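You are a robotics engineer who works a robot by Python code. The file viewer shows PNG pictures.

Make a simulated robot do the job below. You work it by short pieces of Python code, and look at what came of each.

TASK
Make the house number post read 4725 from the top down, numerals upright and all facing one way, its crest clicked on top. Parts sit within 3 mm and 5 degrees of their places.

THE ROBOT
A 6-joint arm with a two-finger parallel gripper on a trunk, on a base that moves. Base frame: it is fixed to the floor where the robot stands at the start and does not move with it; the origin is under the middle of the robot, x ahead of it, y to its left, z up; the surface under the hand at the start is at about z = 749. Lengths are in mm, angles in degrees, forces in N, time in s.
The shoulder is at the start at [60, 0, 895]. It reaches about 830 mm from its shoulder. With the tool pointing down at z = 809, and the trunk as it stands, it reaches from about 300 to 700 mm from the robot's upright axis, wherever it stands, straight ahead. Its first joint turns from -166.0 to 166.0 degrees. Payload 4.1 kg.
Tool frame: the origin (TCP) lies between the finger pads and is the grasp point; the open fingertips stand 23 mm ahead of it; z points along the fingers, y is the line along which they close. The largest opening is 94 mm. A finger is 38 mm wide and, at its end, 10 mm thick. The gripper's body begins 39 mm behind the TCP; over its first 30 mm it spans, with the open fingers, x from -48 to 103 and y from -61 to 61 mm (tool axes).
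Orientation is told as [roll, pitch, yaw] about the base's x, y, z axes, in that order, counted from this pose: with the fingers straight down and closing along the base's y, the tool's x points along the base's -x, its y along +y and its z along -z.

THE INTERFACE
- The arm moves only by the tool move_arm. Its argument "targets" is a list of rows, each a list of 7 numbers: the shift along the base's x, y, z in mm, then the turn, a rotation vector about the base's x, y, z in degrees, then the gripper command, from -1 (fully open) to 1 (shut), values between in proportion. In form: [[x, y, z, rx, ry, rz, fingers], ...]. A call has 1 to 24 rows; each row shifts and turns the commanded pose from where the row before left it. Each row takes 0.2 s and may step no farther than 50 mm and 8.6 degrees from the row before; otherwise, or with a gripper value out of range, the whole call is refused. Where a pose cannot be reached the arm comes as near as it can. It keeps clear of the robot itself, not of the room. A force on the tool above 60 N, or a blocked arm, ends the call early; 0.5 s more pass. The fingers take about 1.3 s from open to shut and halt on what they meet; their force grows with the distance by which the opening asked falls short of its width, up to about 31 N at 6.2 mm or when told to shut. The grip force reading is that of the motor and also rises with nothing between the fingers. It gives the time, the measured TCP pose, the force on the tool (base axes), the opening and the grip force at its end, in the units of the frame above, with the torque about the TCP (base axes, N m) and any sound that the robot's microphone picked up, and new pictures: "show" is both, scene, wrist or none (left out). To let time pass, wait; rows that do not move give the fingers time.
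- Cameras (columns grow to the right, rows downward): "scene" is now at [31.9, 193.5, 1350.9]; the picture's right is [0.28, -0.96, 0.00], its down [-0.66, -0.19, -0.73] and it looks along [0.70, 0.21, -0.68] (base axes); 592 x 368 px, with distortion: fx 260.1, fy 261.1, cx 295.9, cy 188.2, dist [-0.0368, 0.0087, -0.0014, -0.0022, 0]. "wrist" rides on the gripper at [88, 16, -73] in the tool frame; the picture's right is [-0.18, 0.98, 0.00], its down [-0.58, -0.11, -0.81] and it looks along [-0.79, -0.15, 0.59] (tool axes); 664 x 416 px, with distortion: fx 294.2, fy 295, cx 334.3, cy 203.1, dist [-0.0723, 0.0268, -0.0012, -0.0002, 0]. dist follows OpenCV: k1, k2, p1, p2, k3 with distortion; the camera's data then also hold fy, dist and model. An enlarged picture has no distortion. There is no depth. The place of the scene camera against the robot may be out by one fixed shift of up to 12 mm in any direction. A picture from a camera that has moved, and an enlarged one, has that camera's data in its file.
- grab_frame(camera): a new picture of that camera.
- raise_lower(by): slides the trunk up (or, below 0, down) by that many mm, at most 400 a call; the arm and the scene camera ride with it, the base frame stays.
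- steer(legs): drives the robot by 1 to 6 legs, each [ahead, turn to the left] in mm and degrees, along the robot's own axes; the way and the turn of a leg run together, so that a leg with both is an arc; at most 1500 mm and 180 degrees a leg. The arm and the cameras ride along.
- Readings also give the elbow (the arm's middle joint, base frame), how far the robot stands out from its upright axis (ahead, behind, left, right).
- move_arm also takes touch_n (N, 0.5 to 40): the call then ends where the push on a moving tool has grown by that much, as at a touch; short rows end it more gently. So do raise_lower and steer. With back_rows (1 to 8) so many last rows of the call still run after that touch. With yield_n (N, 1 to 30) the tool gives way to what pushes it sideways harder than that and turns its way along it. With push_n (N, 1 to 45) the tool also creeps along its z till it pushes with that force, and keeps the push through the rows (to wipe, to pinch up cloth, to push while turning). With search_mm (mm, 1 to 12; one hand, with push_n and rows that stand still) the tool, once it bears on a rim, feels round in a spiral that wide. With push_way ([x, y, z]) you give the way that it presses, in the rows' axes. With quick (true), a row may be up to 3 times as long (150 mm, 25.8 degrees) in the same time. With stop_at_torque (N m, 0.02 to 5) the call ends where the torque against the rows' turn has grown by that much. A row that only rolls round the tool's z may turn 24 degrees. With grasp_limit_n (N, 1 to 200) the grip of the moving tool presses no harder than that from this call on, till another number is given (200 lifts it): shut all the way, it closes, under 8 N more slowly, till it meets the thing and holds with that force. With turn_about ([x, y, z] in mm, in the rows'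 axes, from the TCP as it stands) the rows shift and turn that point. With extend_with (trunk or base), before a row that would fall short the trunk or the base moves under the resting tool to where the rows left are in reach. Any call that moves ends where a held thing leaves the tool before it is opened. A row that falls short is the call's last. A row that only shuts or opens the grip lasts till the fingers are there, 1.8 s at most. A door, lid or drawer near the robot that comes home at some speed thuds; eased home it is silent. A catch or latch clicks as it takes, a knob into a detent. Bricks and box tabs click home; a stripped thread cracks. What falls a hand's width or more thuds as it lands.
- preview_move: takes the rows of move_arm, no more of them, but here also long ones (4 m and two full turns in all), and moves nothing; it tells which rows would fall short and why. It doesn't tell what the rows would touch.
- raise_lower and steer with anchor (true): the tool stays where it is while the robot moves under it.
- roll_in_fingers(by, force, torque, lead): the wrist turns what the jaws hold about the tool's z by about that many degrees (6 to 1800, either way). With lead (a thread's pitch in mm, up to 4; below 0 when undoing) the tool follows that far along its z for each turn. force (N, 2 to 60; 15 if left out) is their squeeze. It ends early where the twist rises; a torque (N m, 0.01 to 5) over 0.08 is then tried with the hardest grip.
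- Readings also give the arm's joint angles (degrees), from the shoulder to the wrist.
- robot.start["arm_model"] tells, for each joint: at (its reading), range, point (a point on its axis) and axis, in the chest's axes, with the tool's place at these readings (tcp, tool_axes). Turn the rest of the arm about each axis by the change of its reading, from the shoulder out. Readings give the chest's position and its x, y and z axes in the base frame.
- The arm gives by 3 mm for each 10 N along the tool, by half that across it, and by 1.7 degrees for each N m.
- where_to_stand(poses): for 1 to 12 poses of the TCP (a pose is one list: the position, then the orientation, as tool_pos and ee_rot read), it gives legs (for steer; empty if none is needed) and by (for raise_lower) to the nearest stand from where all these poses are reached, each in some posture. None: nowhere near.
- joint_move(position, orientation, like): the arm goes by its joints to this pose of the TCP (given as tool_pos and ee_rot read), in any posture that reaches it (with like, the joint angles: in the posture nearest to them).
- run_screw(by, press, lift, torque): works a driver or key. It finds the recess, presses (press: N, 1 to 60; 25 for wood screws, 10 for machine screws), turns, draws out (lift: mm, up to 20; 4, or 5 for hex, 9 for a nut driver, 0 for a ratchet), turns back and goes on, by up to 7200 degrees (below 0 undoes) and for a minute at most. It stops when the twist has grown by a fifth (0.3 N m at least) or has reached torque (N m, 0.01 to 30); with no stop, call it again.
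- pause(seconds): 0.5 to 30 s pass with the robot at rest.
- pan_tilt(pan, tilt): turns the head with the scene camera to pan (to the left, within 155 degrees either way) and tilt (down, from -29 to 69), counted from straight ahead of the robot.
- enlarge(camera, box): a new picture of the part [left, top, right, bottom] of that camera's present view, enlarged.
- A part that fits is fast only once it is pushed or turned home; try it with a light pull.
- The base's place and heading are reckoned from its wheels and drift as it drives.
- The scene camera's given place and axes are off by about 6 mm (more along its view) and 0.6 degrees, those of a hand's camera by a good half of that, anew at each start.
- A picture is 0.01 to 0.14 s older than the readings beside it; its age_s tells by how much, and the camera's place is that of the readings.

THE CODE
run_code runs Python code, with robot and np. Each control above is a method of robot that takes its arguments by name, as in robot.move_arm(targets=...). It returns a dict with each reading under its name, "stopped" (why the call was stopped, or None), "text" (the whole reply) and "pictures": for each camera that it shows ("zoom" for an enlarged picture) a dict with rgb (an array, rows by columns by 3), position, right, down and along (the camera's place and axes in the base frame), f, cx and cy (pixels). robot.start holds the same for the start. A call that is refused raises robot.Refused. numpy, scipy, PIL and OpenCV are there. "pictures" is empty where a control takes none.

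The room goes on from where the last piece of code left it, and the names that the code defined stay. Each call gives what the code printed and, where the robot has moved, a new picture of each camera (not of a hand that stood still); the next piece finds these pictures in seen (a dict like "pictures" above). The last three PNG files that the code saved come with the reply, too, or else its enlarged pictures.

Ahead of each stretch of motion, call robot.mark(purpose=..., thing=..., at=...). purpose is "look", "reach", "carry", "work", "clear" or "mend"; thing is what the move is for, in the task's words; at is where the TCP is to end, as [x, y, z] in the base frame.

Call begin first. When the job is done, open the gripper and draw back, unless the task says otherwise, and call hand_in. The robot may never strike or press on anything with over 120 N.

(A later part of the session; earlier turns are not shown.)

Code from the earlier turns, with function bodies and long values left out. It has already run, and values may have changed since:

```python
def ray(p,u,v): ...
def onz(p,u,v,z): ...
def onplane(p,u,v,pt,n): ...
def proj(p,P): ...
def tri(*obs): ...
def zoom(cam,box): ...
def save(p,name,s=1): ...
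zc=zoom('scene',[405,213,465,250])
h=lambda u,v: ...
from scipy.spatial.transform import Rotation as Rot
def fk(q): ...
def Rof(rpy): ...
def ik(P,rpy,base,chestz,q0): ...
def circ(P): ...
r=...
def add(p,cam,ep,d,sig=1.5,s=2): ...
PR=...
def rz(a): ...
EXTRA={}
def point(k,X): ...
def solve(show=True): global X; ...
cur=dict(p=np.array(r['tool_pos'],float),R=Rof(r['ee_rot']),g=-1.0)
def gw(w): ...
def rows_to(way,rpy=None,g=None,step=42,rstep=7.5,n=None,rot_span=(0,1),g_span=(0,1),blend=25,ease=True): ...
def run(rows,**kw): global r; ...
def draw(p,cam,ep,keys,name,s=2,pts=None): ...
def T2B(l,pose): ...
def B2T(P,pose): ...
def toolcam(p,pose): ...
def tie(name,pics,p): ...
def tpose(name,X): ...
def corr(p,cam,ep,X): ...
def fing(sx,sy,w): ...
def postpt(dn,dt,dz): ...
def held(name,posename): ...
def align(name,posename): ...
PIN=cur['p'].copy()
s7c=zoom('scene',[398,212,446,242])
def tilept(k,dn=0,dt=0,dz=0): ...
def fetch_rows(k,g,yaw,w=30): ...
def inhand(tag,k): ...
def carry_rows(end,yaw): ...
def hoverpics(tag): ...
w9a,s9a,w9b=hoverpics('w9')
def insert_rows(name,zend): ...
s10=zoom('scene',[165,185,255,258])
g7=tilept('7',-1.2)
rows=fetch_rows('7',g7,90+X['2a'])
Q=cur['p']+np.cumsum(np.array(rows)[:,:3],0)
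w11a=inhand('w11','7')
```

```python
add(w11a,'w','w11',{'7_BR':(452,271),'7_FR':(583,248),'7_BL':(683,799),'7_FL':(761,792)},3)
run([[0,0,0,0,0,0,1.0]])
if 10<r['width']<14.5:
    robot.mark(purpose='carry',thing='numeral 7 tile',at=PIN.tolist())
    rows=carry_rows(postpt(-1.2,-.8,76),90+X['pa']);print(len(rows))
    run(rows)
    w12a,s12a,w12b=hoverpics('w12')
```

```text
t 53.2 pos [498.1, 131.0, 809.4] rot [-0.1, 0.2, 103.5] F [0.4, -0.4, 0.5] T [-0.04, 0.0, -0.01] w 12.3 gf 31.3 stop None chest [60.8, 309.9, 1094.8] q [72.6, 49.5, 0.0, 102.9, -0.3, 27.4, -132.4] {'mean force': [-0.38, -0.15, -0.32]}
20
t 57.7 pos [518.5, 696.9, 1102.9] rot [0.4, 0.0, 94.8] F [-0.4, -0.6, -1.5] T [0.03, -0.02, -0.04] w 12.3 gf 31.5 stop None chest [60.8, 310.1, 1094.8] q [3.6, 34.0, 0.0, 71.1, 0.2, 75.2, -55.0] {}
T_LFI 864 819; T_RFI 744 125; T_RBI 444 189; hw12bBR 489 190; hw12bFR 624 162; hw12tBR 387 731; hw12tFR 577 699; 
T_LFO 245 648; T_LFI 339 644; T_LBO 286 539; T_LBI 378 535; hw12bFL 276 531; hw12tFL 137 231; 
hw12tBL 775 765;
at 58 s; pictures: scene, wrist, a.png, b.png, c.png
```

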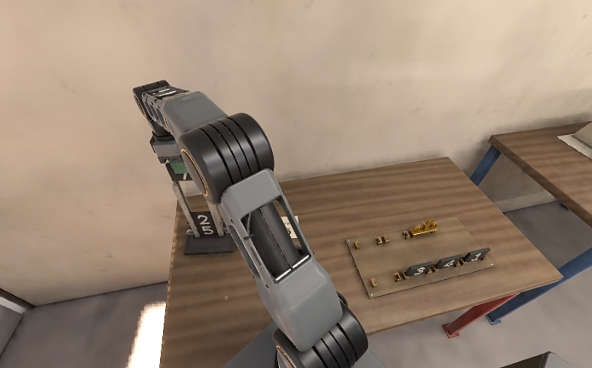

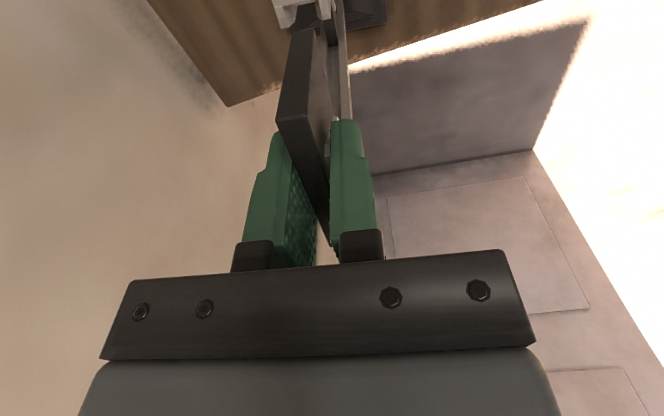

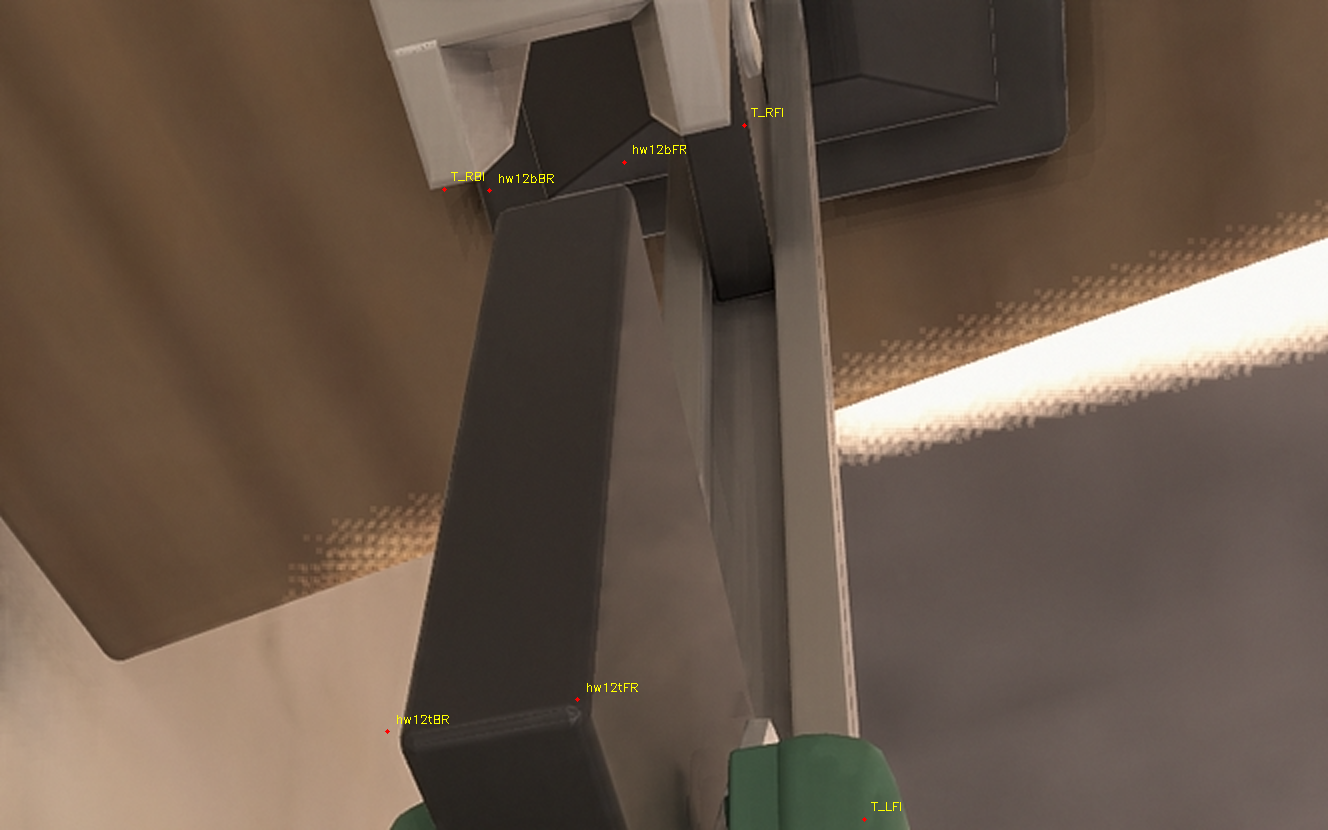

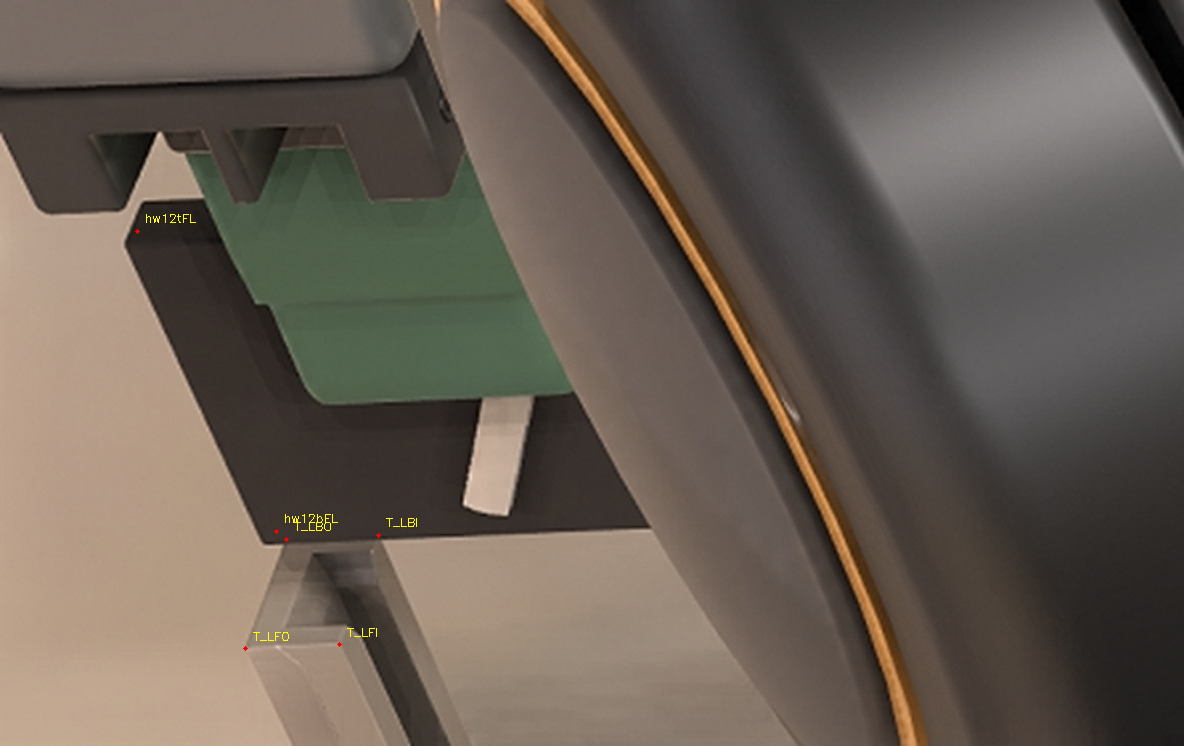

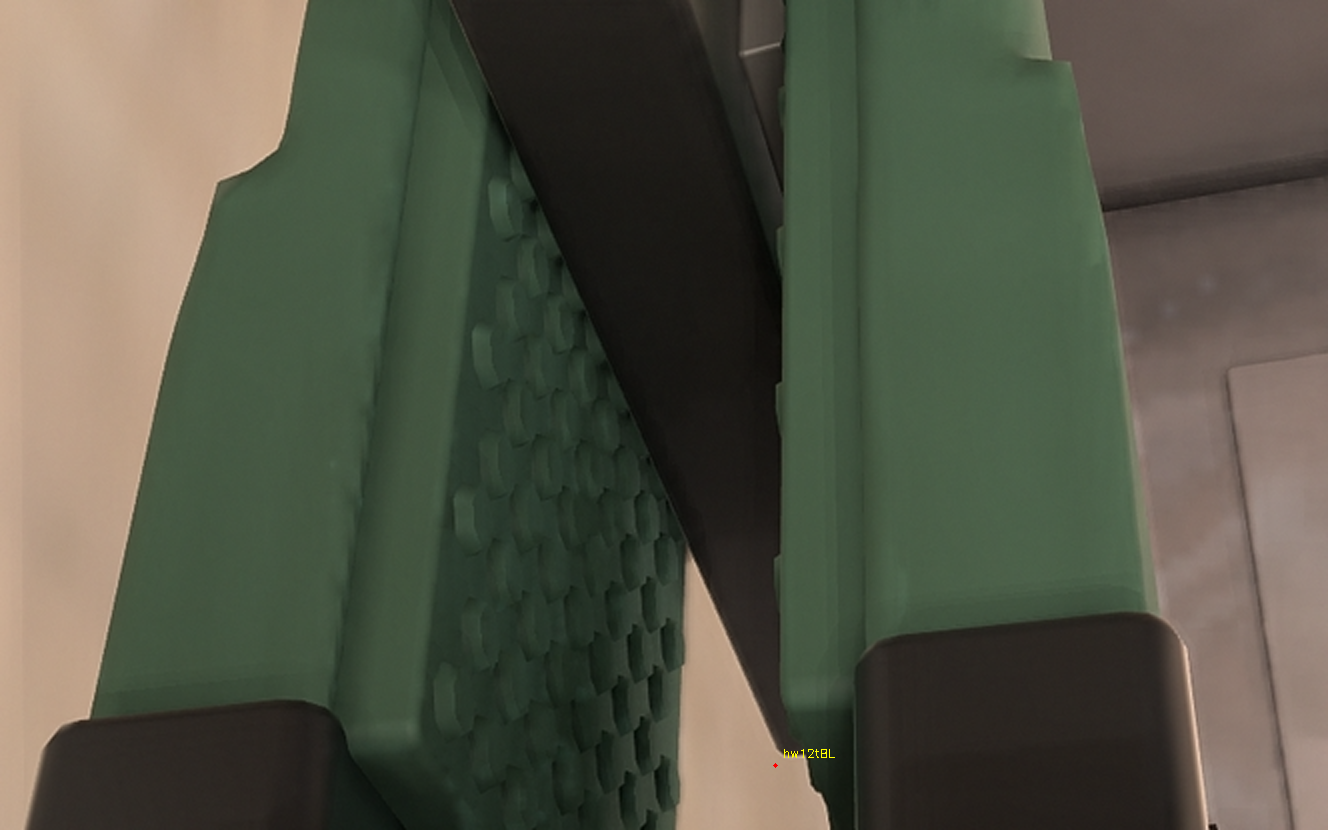

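```python
add(w12a,'w','w12',{'T_RFI':(731,126),'T_RBI':(430,190),'hw12bBR':(498,210),'hw12bFR':(631,182),'hw12tBR':(400,742),'hw12tFR':(584,710),'P_FL':(997,103)},3)
add(w12b,'w','w12',{'hw12tBL':(780,754)},4)
add(s12a,'s',1,{'hw12tFL':(123,244),'hw12bFL':(264,545)},2)
solve(False);print({k:round(float(X[k]),2) for k in ('px','py','pa','ptop','pfoot','th')})
rows=insert_rows('hw12',X['ptop']-31);print(len(rows))
run(rows,touch_n=9)
```

```text
{'px': 519.29, 'py': 696.21, 'pa': 4.55, 'ptop': 1027.3, 'pfoot': 773.88, 'th': 58.97}
bottom [[-5.9, 41.74, 15.67], [-5.44, -37.75, 15.71], [3.61, 41.79, 15.6], [4.07, -37.69, 15.64]] [-0.92  2.02 15.65]
top [[-5.48, 41.76, 74.64], [-5.02, -37.72, 74.67], [4.03, 41.82, 74.57], [4.49, -37.66, 74.6]] [-0.5   2.05 74.62]
off [ 0.87 -1.97  0.  ]
22
t 62.5 pos [519.7, 693.6, 996.6] rot [0.2, 0.1, 94.4] F [-2.1, 0.1, -1.2] T [-0.01, 0.11, 0.01] w 12.3 gf 31.3 stop None chest [60.6, 310.0, 1094.8] q [3.8, 39.9, 0.0, 80.0, 0.0, 60.2, -54.8] {}
at 62 s; pictures: scene, wrist
```

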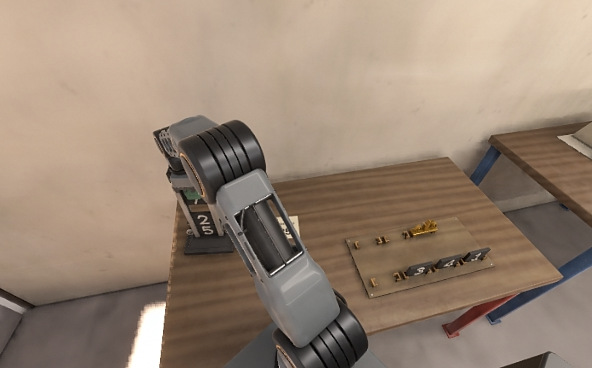

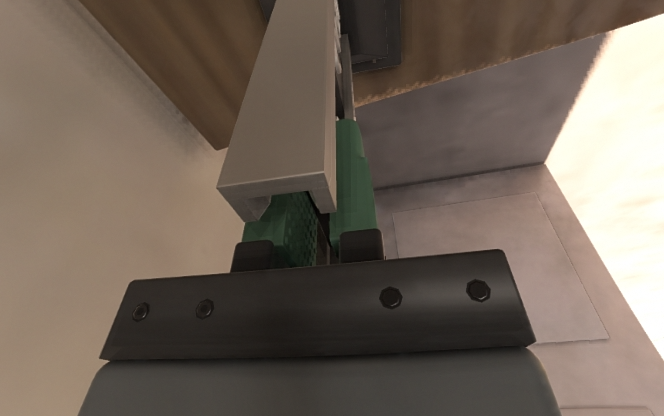

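```python
robot.mark(purpose='clear',thing='numeral 7 tile',at=cur['p'].tolist())
run([[0,0,0,0,0,0,gw(30)]])
s13=zoom('scene',[165,185,255,258]);draw(s13,'s',1,['F_LFO','F_LFI','F_RFI','P_FL'],'a.png',pts=[postpt(-4.7,0,X['pfoot']-X['ptop']+k*60) for k in (1,2,3)])
```

```text
t 63.2 pos [519.6, 693.6, 996.7] rot [-0.3, 0.1, 94.3] F [0.8, 0.2, 0.6] T [0.0, 0.05, -0.01] w 29.9 gf 0.0 stop None chest [60.8, 310.0, 1094.8] q [3.7, 39.6, 0.0, 80.4, -0.4, 59.7, -54.5] {'mean force': [-0.77, 0.41, -0.44]}
F_LFO 447 531; F_LFI 488 529; F_RFI 688 518; P_FL 366 652;
at 63 s; pictures: scene, wrist, a.png
```

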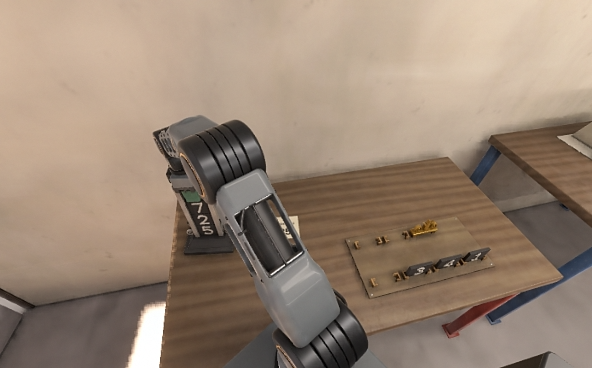

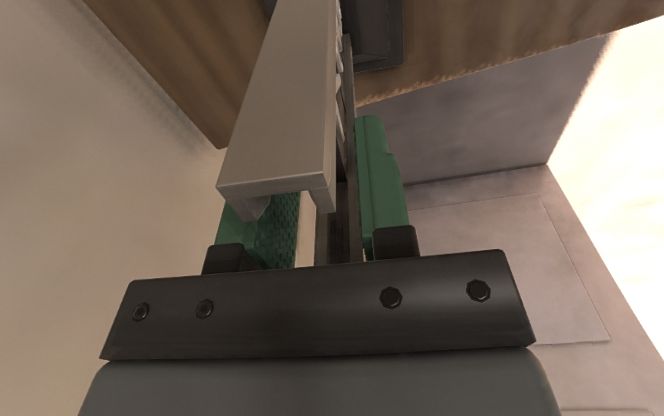

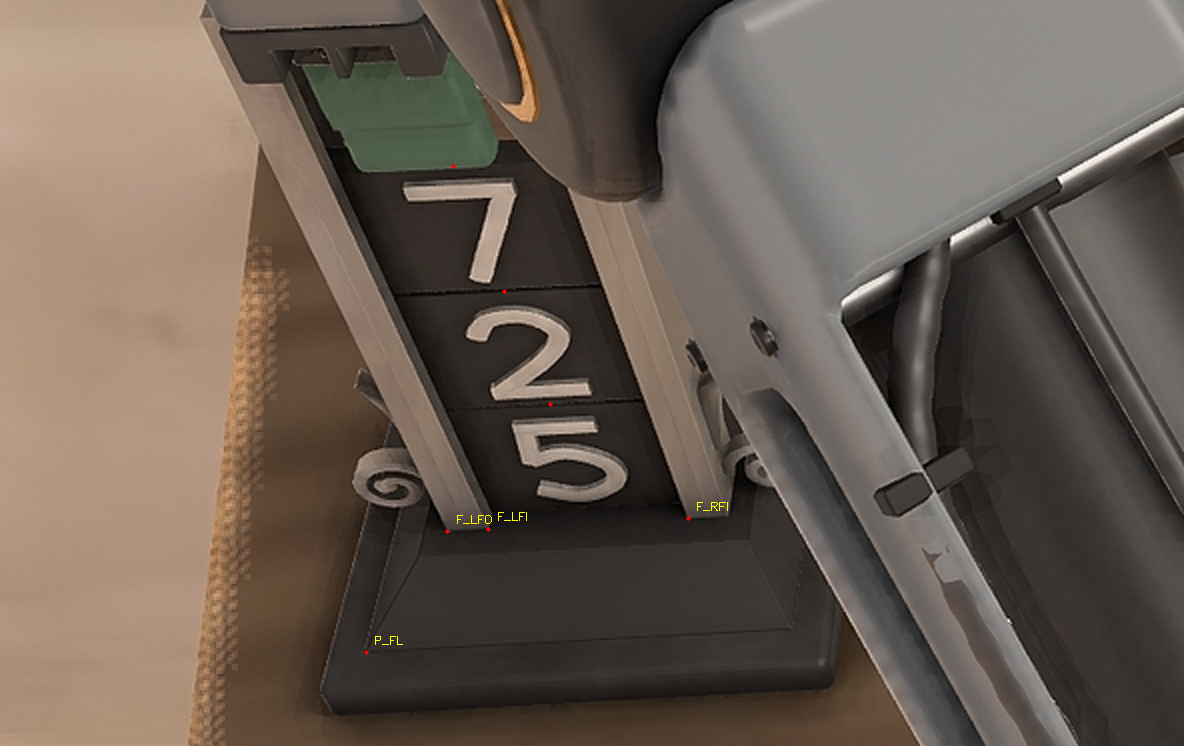

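```python
g4=tilept('4',-1.2)
rows=fetch_rows('4',g4,90+X['2a']);print(len(rows))
Q=cur['p']+np.cumsum(np.array(rows)[:,:3],0);print(Q[:6].round(0).tolist(),Q[-9:].round(0).tolist())
pv=robot.preview_move(targets=rows[:24])['text'];print(pv)
print(ik(g4,[0,0,103.7],[60.8,310,43.4],1094.8,[90,50,0,90,0,30,-150]))
if len(rows)>24:
    k=len(rows)-24
robot.mark(purpose='reach',thing='numeral 4 tile',at=g4.tolist())
if 'every row' in pv:
    run(rows)
    w14a=inhand('w14','4')
    print(B2T(tilept('4'),(cur['p'],cur['R'])))
```

```text
27
[[520.0, 694.0, 1012.0], [520.0, 694.0, 1045.0], [519.0, 689.0, 1090.0], [514.0, 650.0, 1102.0], [509.0, 607.0, 1091.0], [503.0, 563.0, 1080.0]] [[432.0, -2.0, 940.0], [426.0, -43.0, 923.0], [420.0, -79.0, 897.0], [415.0, -103.0, 875.0], [412.0, -114.0, 865.0], [412.0, -114.0, 847.0], [412.0, -114.0, 831.0], [412.0, -114.0, 818.0], [412.0, -114.0, 810.0]]
every row is in reach
(array([  99.92,   63.6 ,    0.  ,   71.81,    0.  ,   44.59, -160.22]), 0.0)
t 69.4 pos [412.0, -115.7, 810.7] rot [0.1, 0.1, 103.4] F [0.0, -0.2, 0.4] T [0.03, 0.0, 0.0] w 29.9 gf 0.0 stop None chest [60.9, 309.8, 1094.8] q [100.0, 63.6, 0.0, 71.7, -0.3, 44.7, -159.7] {}
4_BL 682 796; 4_FL 759 788; 4_FR 574 250; 4_BR 444 273; 
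[-1.41 -1.7   0.97]
at 69 s; pictures: scene, wrist, a.png
```

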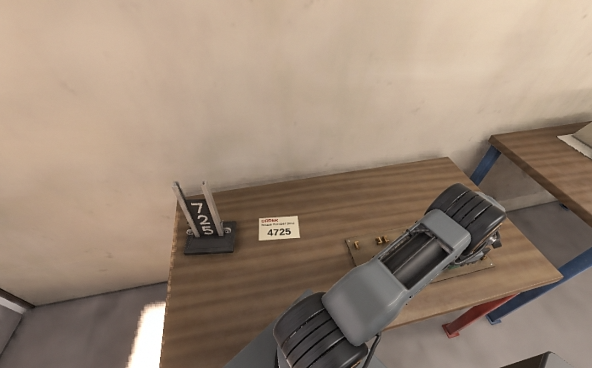

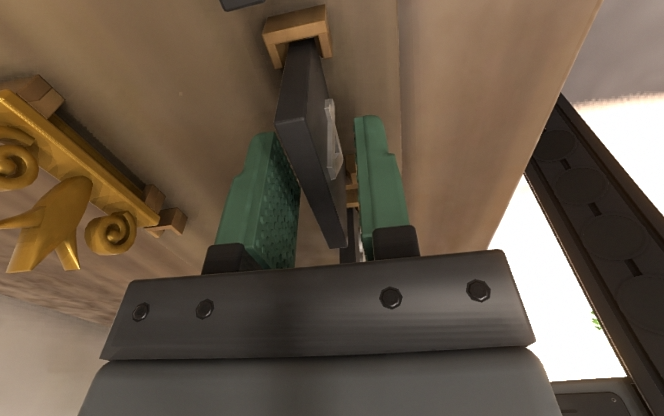

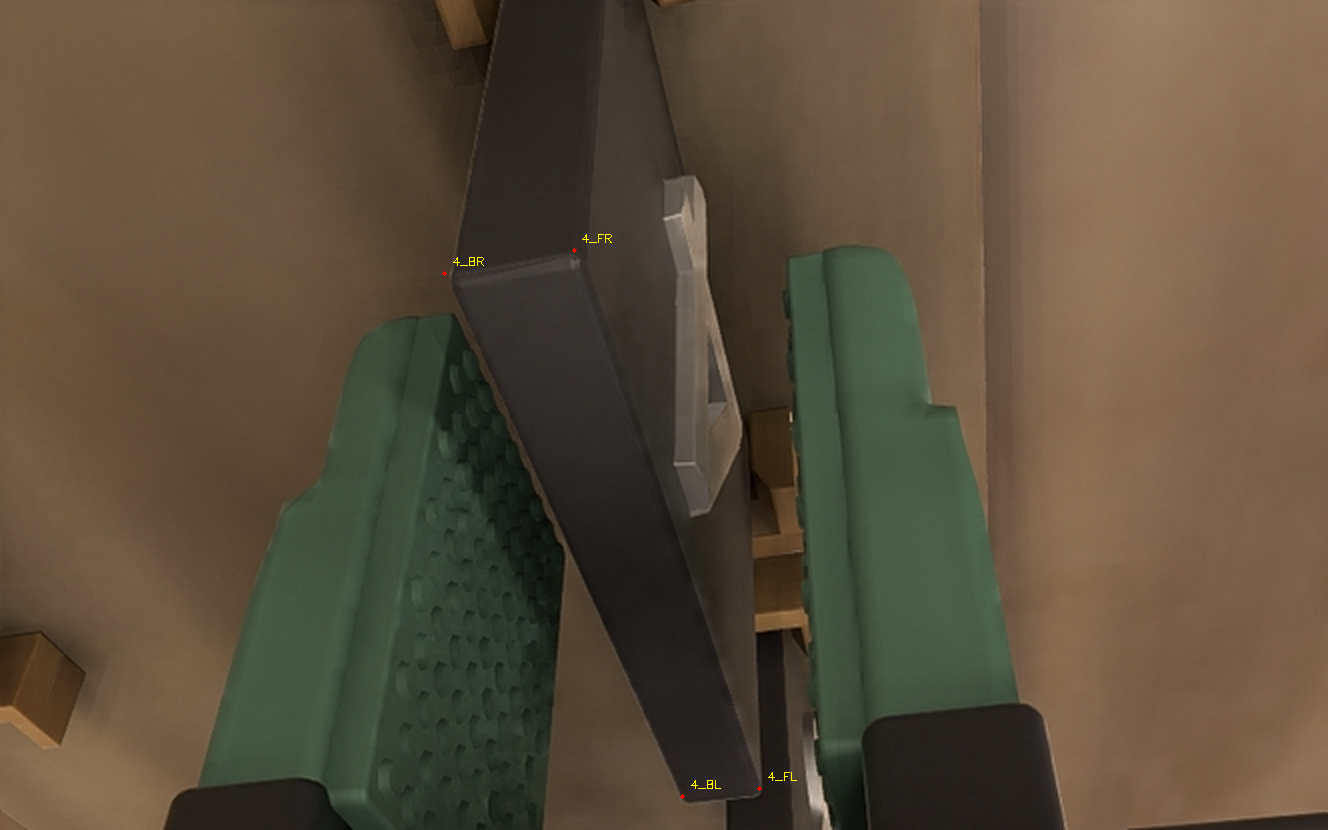

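```python
add(w14a,'w','w14',{'4_BR':(451,279),'4_FR':(583,256),'4_BL':(684,803),'4_FL':(763,796)},3)
w14b=zoom('wrist',[0,65,200,190]);w14c=zoom('wrist',[0,160,200,285])
save(w14b,'a.png',2);save(w14c,'b.png',2)
run([[0,0,0,0,0,0,1.0]])
```

```text
t 70.4 pos [411.9, -115.7, 810.6] rot [0.1, 0.1, 103.4] F [-0.1, 0.0, -0.1] T [0.04, 0.05, -0.02] w 12.2 gf 31.1 stop None chest [60.8, 309.8, 1094.8] q [100.0, 63.6, 0.0, 71.7, -0.3, 44.7, -159.7] {'mean force': [-0.34, 0.2, 0.1]}
at 70 s; pictures: scene, wrist, a.png, b.png
```

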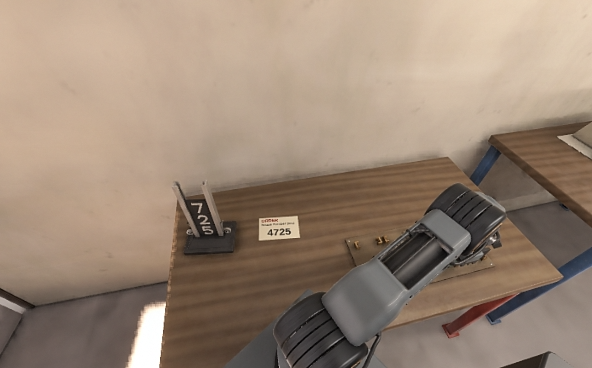

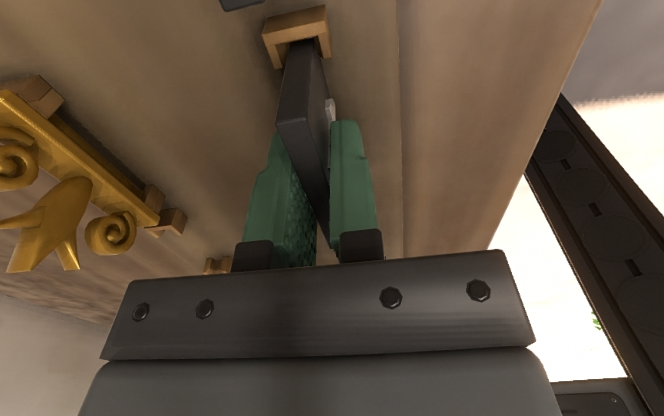

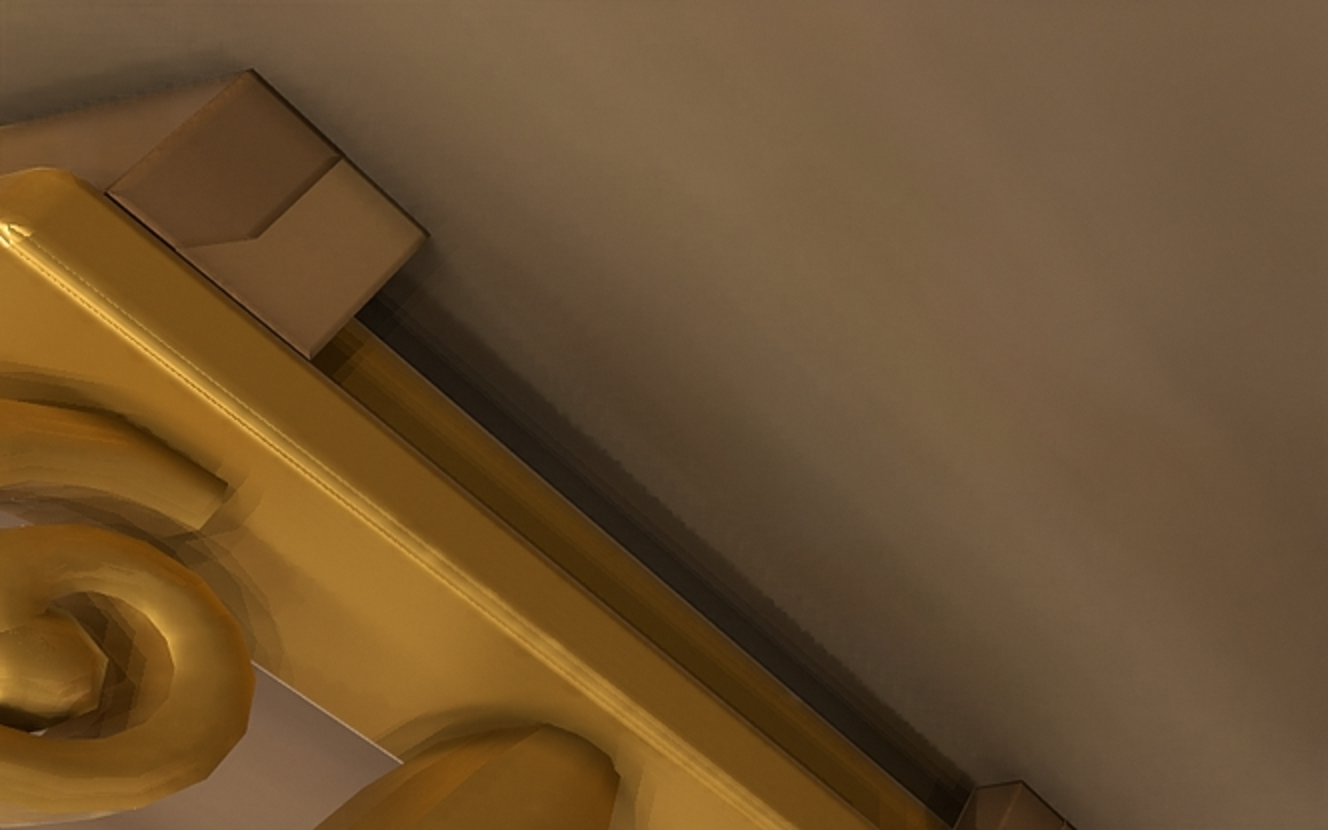

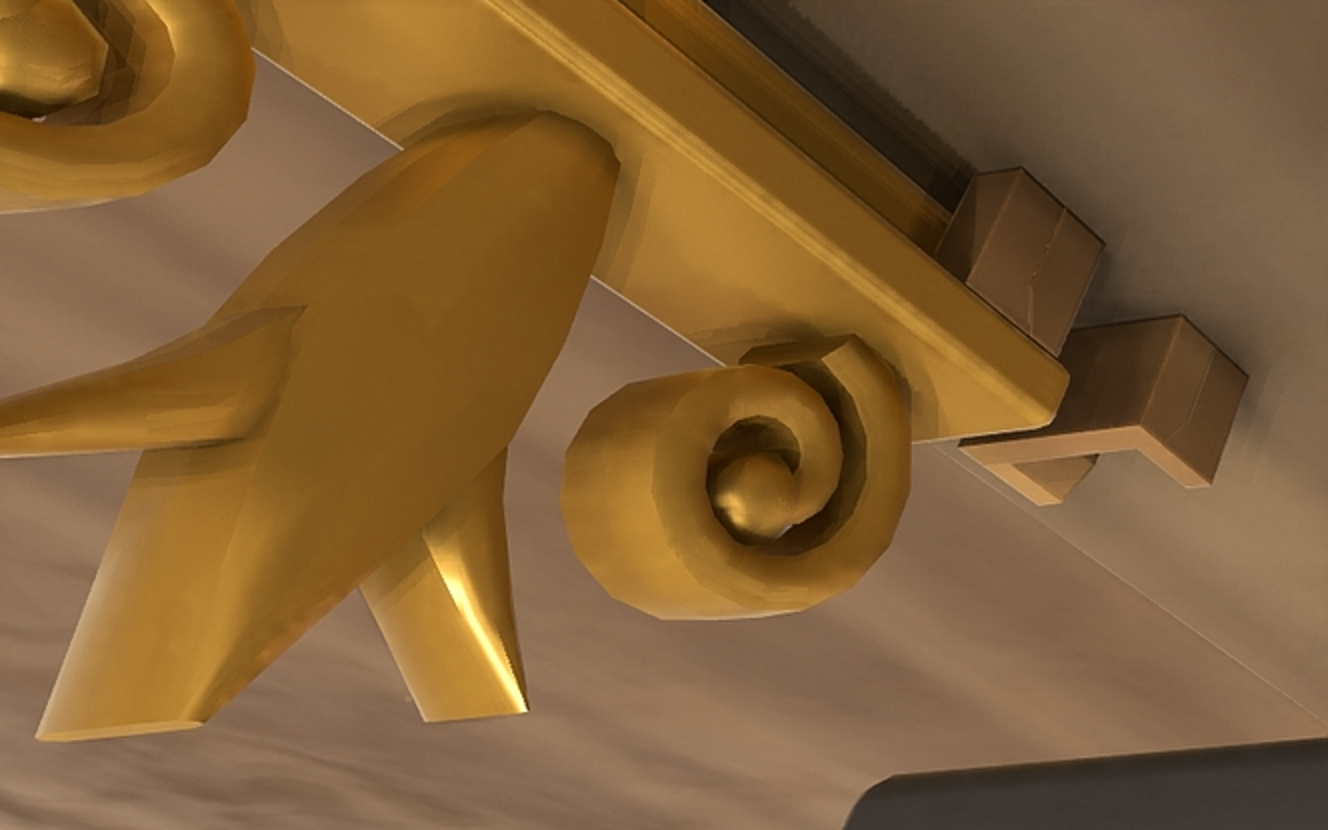

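```python
robot.mark(purpose='carry',thing='numeral 4 tile',at=postpt(-1,-1,-13).tolist())
end=postpt(-1.0,-1.8,76)
p=cur['p'].copy();keep=dict(cur)
rows=[[0,0,dz,0,0,0,1.0] for dz in (6.,18.)]
cur['p']=p+[0,0,24]
rows+=rows_to([p+[0,0,135],end+rz(X['pa'])@[-15,-150,18],end],[0,0,90+X['pa']],1.0,step=49.5,blend=[55,80],rot_span=(.15,.9))
cur.update(keep);print(len(rows),(p+np.cumsum(np.array(rows)[:,:3],0))[:8].round(0).tolist())
run(rows)
w15a,s15a,w15b=hoverpics('w15')
```

```text
23 [[412.0, -116.0, 817.0], [412.0, -116.0, 835.0], [412.0, -116.0, 852.0], [412.0, -116.0, 887.0], [414.0, -104.0, 933.0], [420.0, -64.0, 959.0], [427.0, -17.0, 972.0], [435.0, 29.0, 984.0]]
t 75.5 pos [518.3, 693.7, 1102.4] rot [0.0, -0.4, 94.7] F [-0.3, 0.7, -1.1] T [0.0, 0.0, -0.03] w 12.2 gf 30.6 stop None chest [60.8, 310.0, 1094.8] q [3.9, 33.2, 0.0, 72.5, 0.4, 74.0, -55.4] {}
T_RFI 750 165; T_RBO 391 26; T_RBI 453 226; hw15bBR 489 190; hw15bFR 624 162; hw15tBR 387 731; hw15tFR 578 699; 
T_LFO 245 649; T_LFI 339 645; T_LBO 286 539; T_LBI 378 535; hw15bFL 294 532; hw15tFL 159 234; 
hw15tBL 775 765;
at 75 s; pictures: scene, wrist, a.png, b.png, c.png
```

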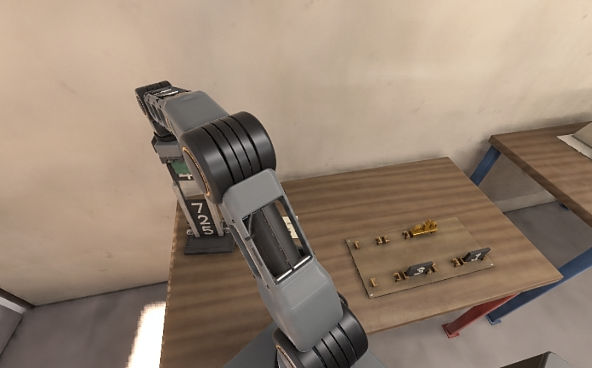

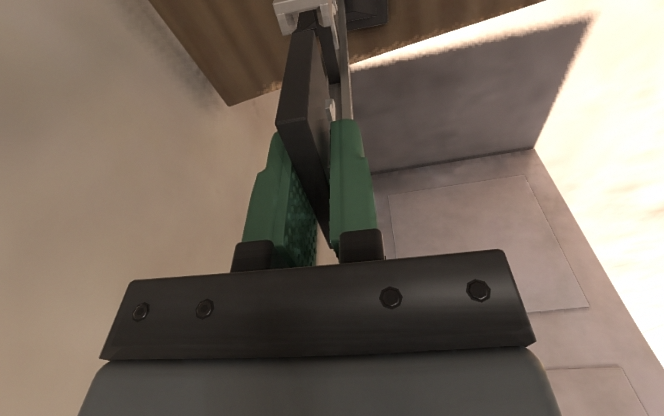

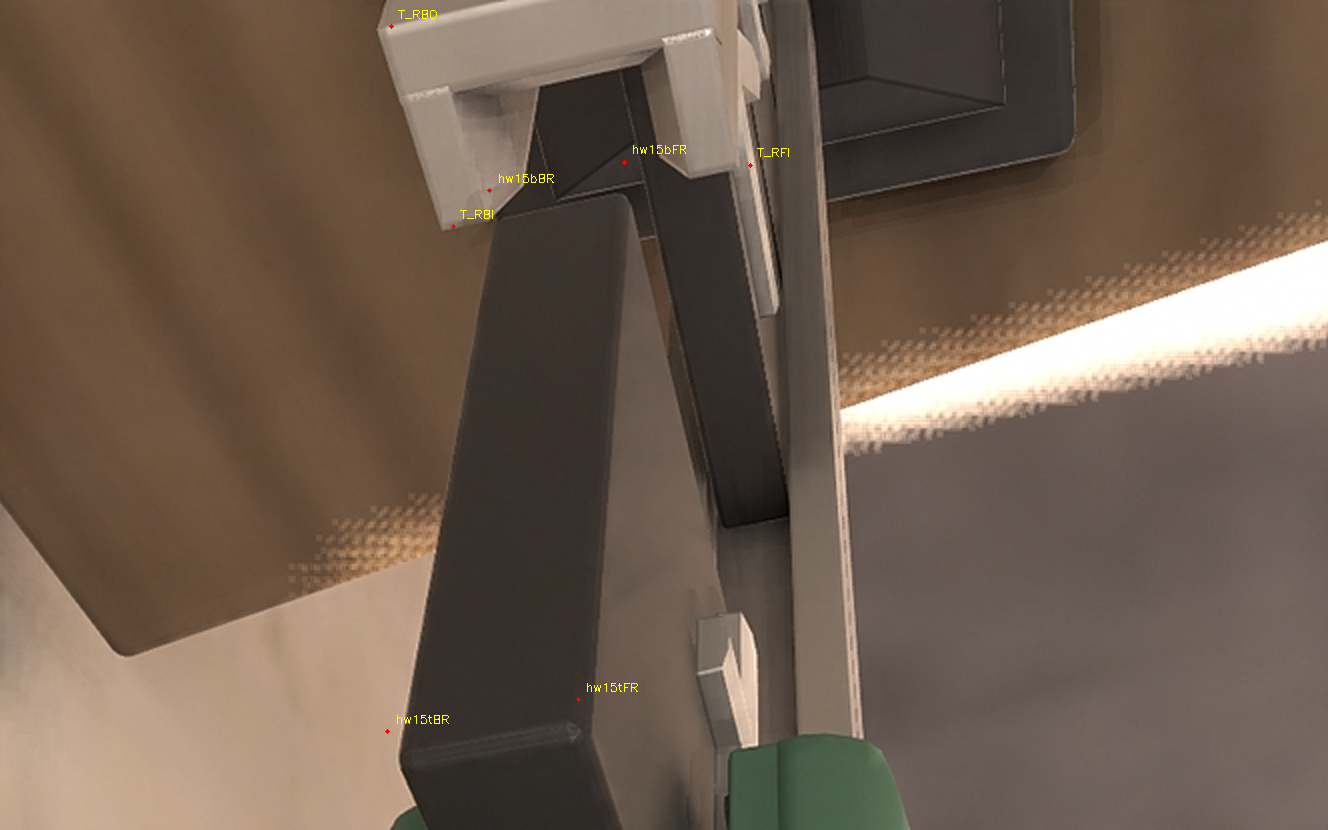

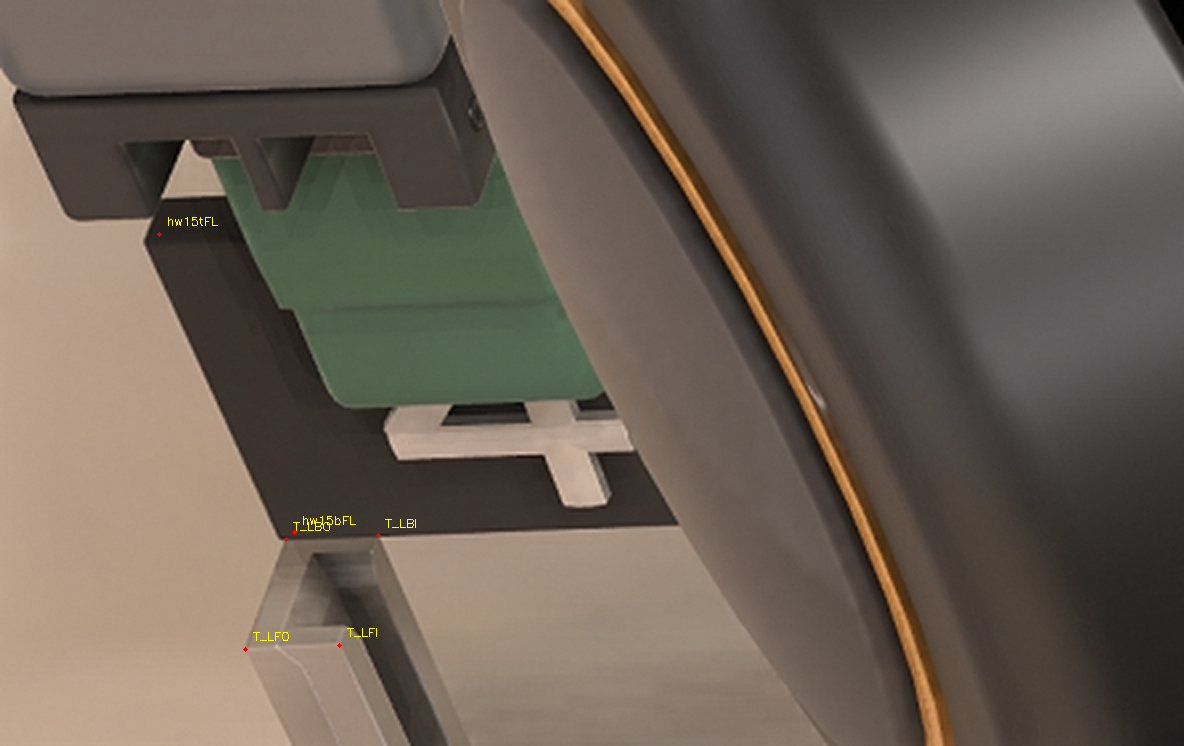

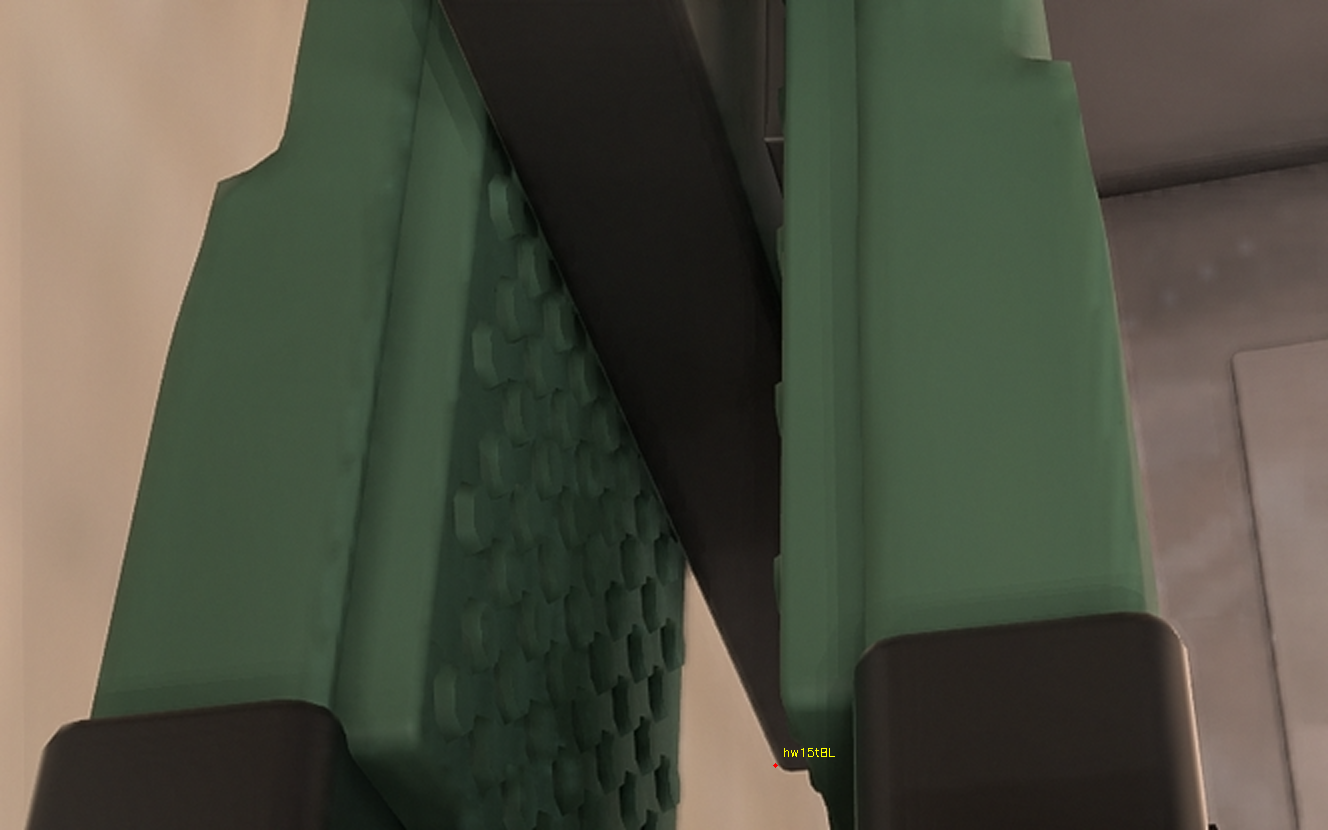

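```python
add(w15a,'w','w15',{'T_RFI':(737,171),'T_RBI':(442,231),'T_RBO':(377,30),'hw15bBR':(497,219),'hw15bFR':(629,192),'hw15tBR':(398,762),'hw15tFR':(584,727),'P_FL':(1004,105)},3)
add(w15b,'w','w15',{'hw15tBL':(781,773)},4)
add(s15a,'s',1,{'hw15tFL':(143,242),'hw15bFL':(281,541)},2)
solve(False);print({k:round(float(X[k]),2) for k in ('px','py','pa','ptop','pfoot','th')})
rows=insert_rows('hw15',1019)
for x in rows[:2]: x[0]-=.25
rows+=[[0,0,-2,0,0,0,1.0]]*4
print(len(rows))
run(rows,touch_n=7)
```

```text
{'px': 519.5, 'py': 696.26, 'pa': 4.53, 'ptop': 1027.27, 'pfoot': 773.79, 'th': 59.01}
bottom [[-6.06, 38.93, 16.58], [-5.57, -40.54, 16.01], [3.46, 38.99, 16.6], [3.94, -40.48, 16.03]] [-1.06 -0.77 16.31]
top [[-6.19, 38.51, 75.59], [-5.7, -40.96, 75.02], [3.33, 38.57, 75.61], [3.81, -40.9, 75.04]] [-1.19 -1.2  75.32]
off [1.04 1.07 0.  ]
21
t 79.9 pos [518.7, 694.7, 1012.9] rot [0.1, 0.1, 94.7] F [0.2, -2.7, 4.7] T [-0.07, 0.05, -0.08] w 12.2 gf 31.0 stop None chest [60.5, 309.6, 1094.9] q [3.7, 38.9, 0.0, 79.0, -0.1, 62.3, -54.9] {}
at 80 s; pictures: scene, wrist
```

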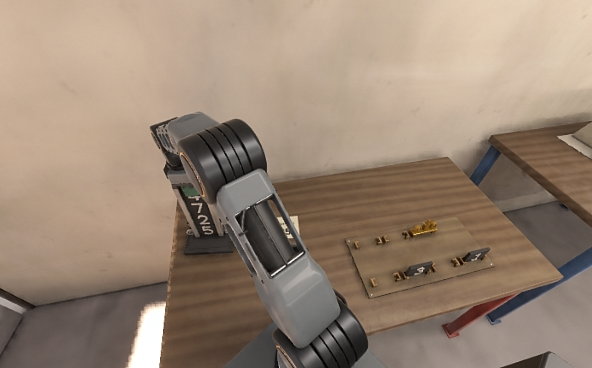

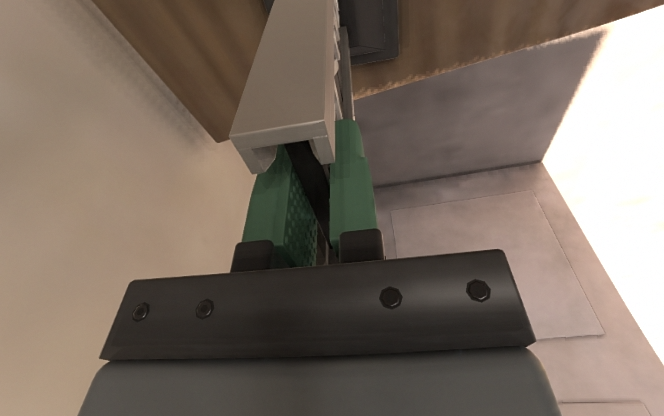

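```python
robot.mark(purpose='clear',thing='numeral 4 tile',at=cur['p'].tolist())
run([[0,0,0,0,0,0,gw(34)]])
PR.update(cx=(551,20),cy=(-82,20),ca=(13.7,1),cbw=(50,5),cbd=(14,4),cbt=(772,10),cbb=(766,10),clz=(815,15),cld=(8,4),csy=(16,6),csz=(805,15),csd=(6,3),chz=(751,6),cht=(766,6),chw=(48,2),chi=(34,2),chd=(12,1))
def cp(f): return lambda X:rz(X['ca'])@np.array(f(X))+[X['cx'],X['cy'],0]
for b in ('FL','FR','BL','BR'):
    sx=-1 if b[0]=='F' else 1;sy=1 if b[1]=='L' else -1
    EXTRA['cT'+b]=cp(lambda X,sx=sx,sy=sy:[sx*X['cbd'],sy*X['cbw'],X['cbt']])
    EXTRA['cB'+b]=cp(lambda X,sx=sx,sy=sy:[sx*X['cbd'],sy*X['cbw'],X['cbb']])
    EXTRA['cS'+b]=cp(lambda X,sx=sx,sy=sy:[sx*X['csd'],sy*X['csy'],X['csz']])
    EXTRA['cHo'+b]=cp(lambda X,sx=sx,sy=sy:[sx*X['chd'],sy*X['chw'],X['chz']])
    EXTRA['cHi'+b]=cp(lambda X,sx=sx,sy=sy:[sx*X['chd'],sy*X['chi'],X['chz']])
EXTRA['cLF']=cp(lambda X:[-X['cld'],0,X['clz']]);EXTRA['cLB']=cp(lambda X:[X['cld'],0,X['clz']])
add(s7c,'s',1,dict(cLB=(749,173),cLF=(801,247),cSBL=(606,250),cSBR=(856,201),cSFR=(893,252),cHoFL=(345,633),cHiFR=(820,535),cHoFR=(899,520)),3)
add(s7c,'s',1,dict(cTFL=(378,556),cTFR=(977,430),cTBL=(293,421)),6)
add(zc,'s',0,dict(cLB=(708,197),cLF=(746,275),cSBL=(535,249),cSBR=(836,257),cSFR=(865,314),cHoFL=(220,627),cHiFL=(313,629),cHiFR=(783,641),cHoFR=(875,643)),3)
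add(zc,'s',0,dict(cTFL=(256,537),cTFR=(964,549),cTBL=(198,396)),6)
add(w14c,'w','w14',dict(cLB=(37,739),cLF=(205,723),cSBL=(426,721),cSFL=(528,712),cHiFL=(1022,167),cHoFL=(1105,243)),4)
add(w14c,'w','w14',dict(cTFL=(1052,427),cBFL=(1073,372)),8)
add(w14b,'w','w14',dict(cHoFR=(252,68),cHiFR=(430,235)),3)
add(w14b,'w','w14',dict(cBFR=(62,160)),10)
solve(False);print({k:round(float(X[k]),2) for k in X if k[0]=='c'})
CK=[k for k in EXTRA if k[0]=='c']
draw(s7c,'s',1,CK,'a.png');draw(w14c,'w','w14',CK,'b.png')
s16=zoom('scene',[160,175,260,258]);save(s16,'c.png',2)
```

```text
t 81.1 pos [517.2, 695.8, 1011.9] rot [0.1, 0.1, 94.8] F [0.0, 0.1, -0.2] T [0.02, 0.01, 0.0] w 34.4 gf 0.1 stop None chest [60.8, 310.1, 1094.8] q [3.6, 38.9, 0.0, 79.0, -0.1, 62.3, -54.9] {'mean force': [-0.09, -0.68, 0.38]}
{'cx': 549.14, 'cy': -81.36, 'ca': 13.45, 'cbw': 50.63, 'cbd': 12.19, 'cbt': 773.56, 'cbb': 766.68, 'clz': 828.24, 'cld': 6.98, 'csy': 20.83, 'csz': 818.33, 'csd': 4.88, 'chz': 750.35, 'cht': 766.0, 'chw': 47.82, 'chi': 34.04, 'chd': 11.75}
cTFL 380 553; cBFL 365 579; cSFL 641 302; cHoFL 344 634; cHiFL 425 617; cTFR 979 432; cBFR 960 458; cSFR 893 252; cHoFR 900 519; cHiFR 821 536; cTBL 295 422; cBBL 281 448; cSBL 604 249; cHoBL 264 508; cHiBL 344 492; cTBR 885 304; cBBR 867 331; cSBR 855 200; cHoBR 812 397; cHiBR 734 413; cLF 802 248; cLB 747 172; 
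cTFL 1052 426; cBFL 1075 374; cSFL 527 711; cHoFL 1105 243; cHiFL 1022 166; cTBL 856 451; cBBL 882 398; cSBL 427 721; cHoBL 925 268; cHiBL 834 194; cLF 203 723; cLB 40 740;
at 81 s; pictures: scene, wrist, a.png, b.png, c.png
```

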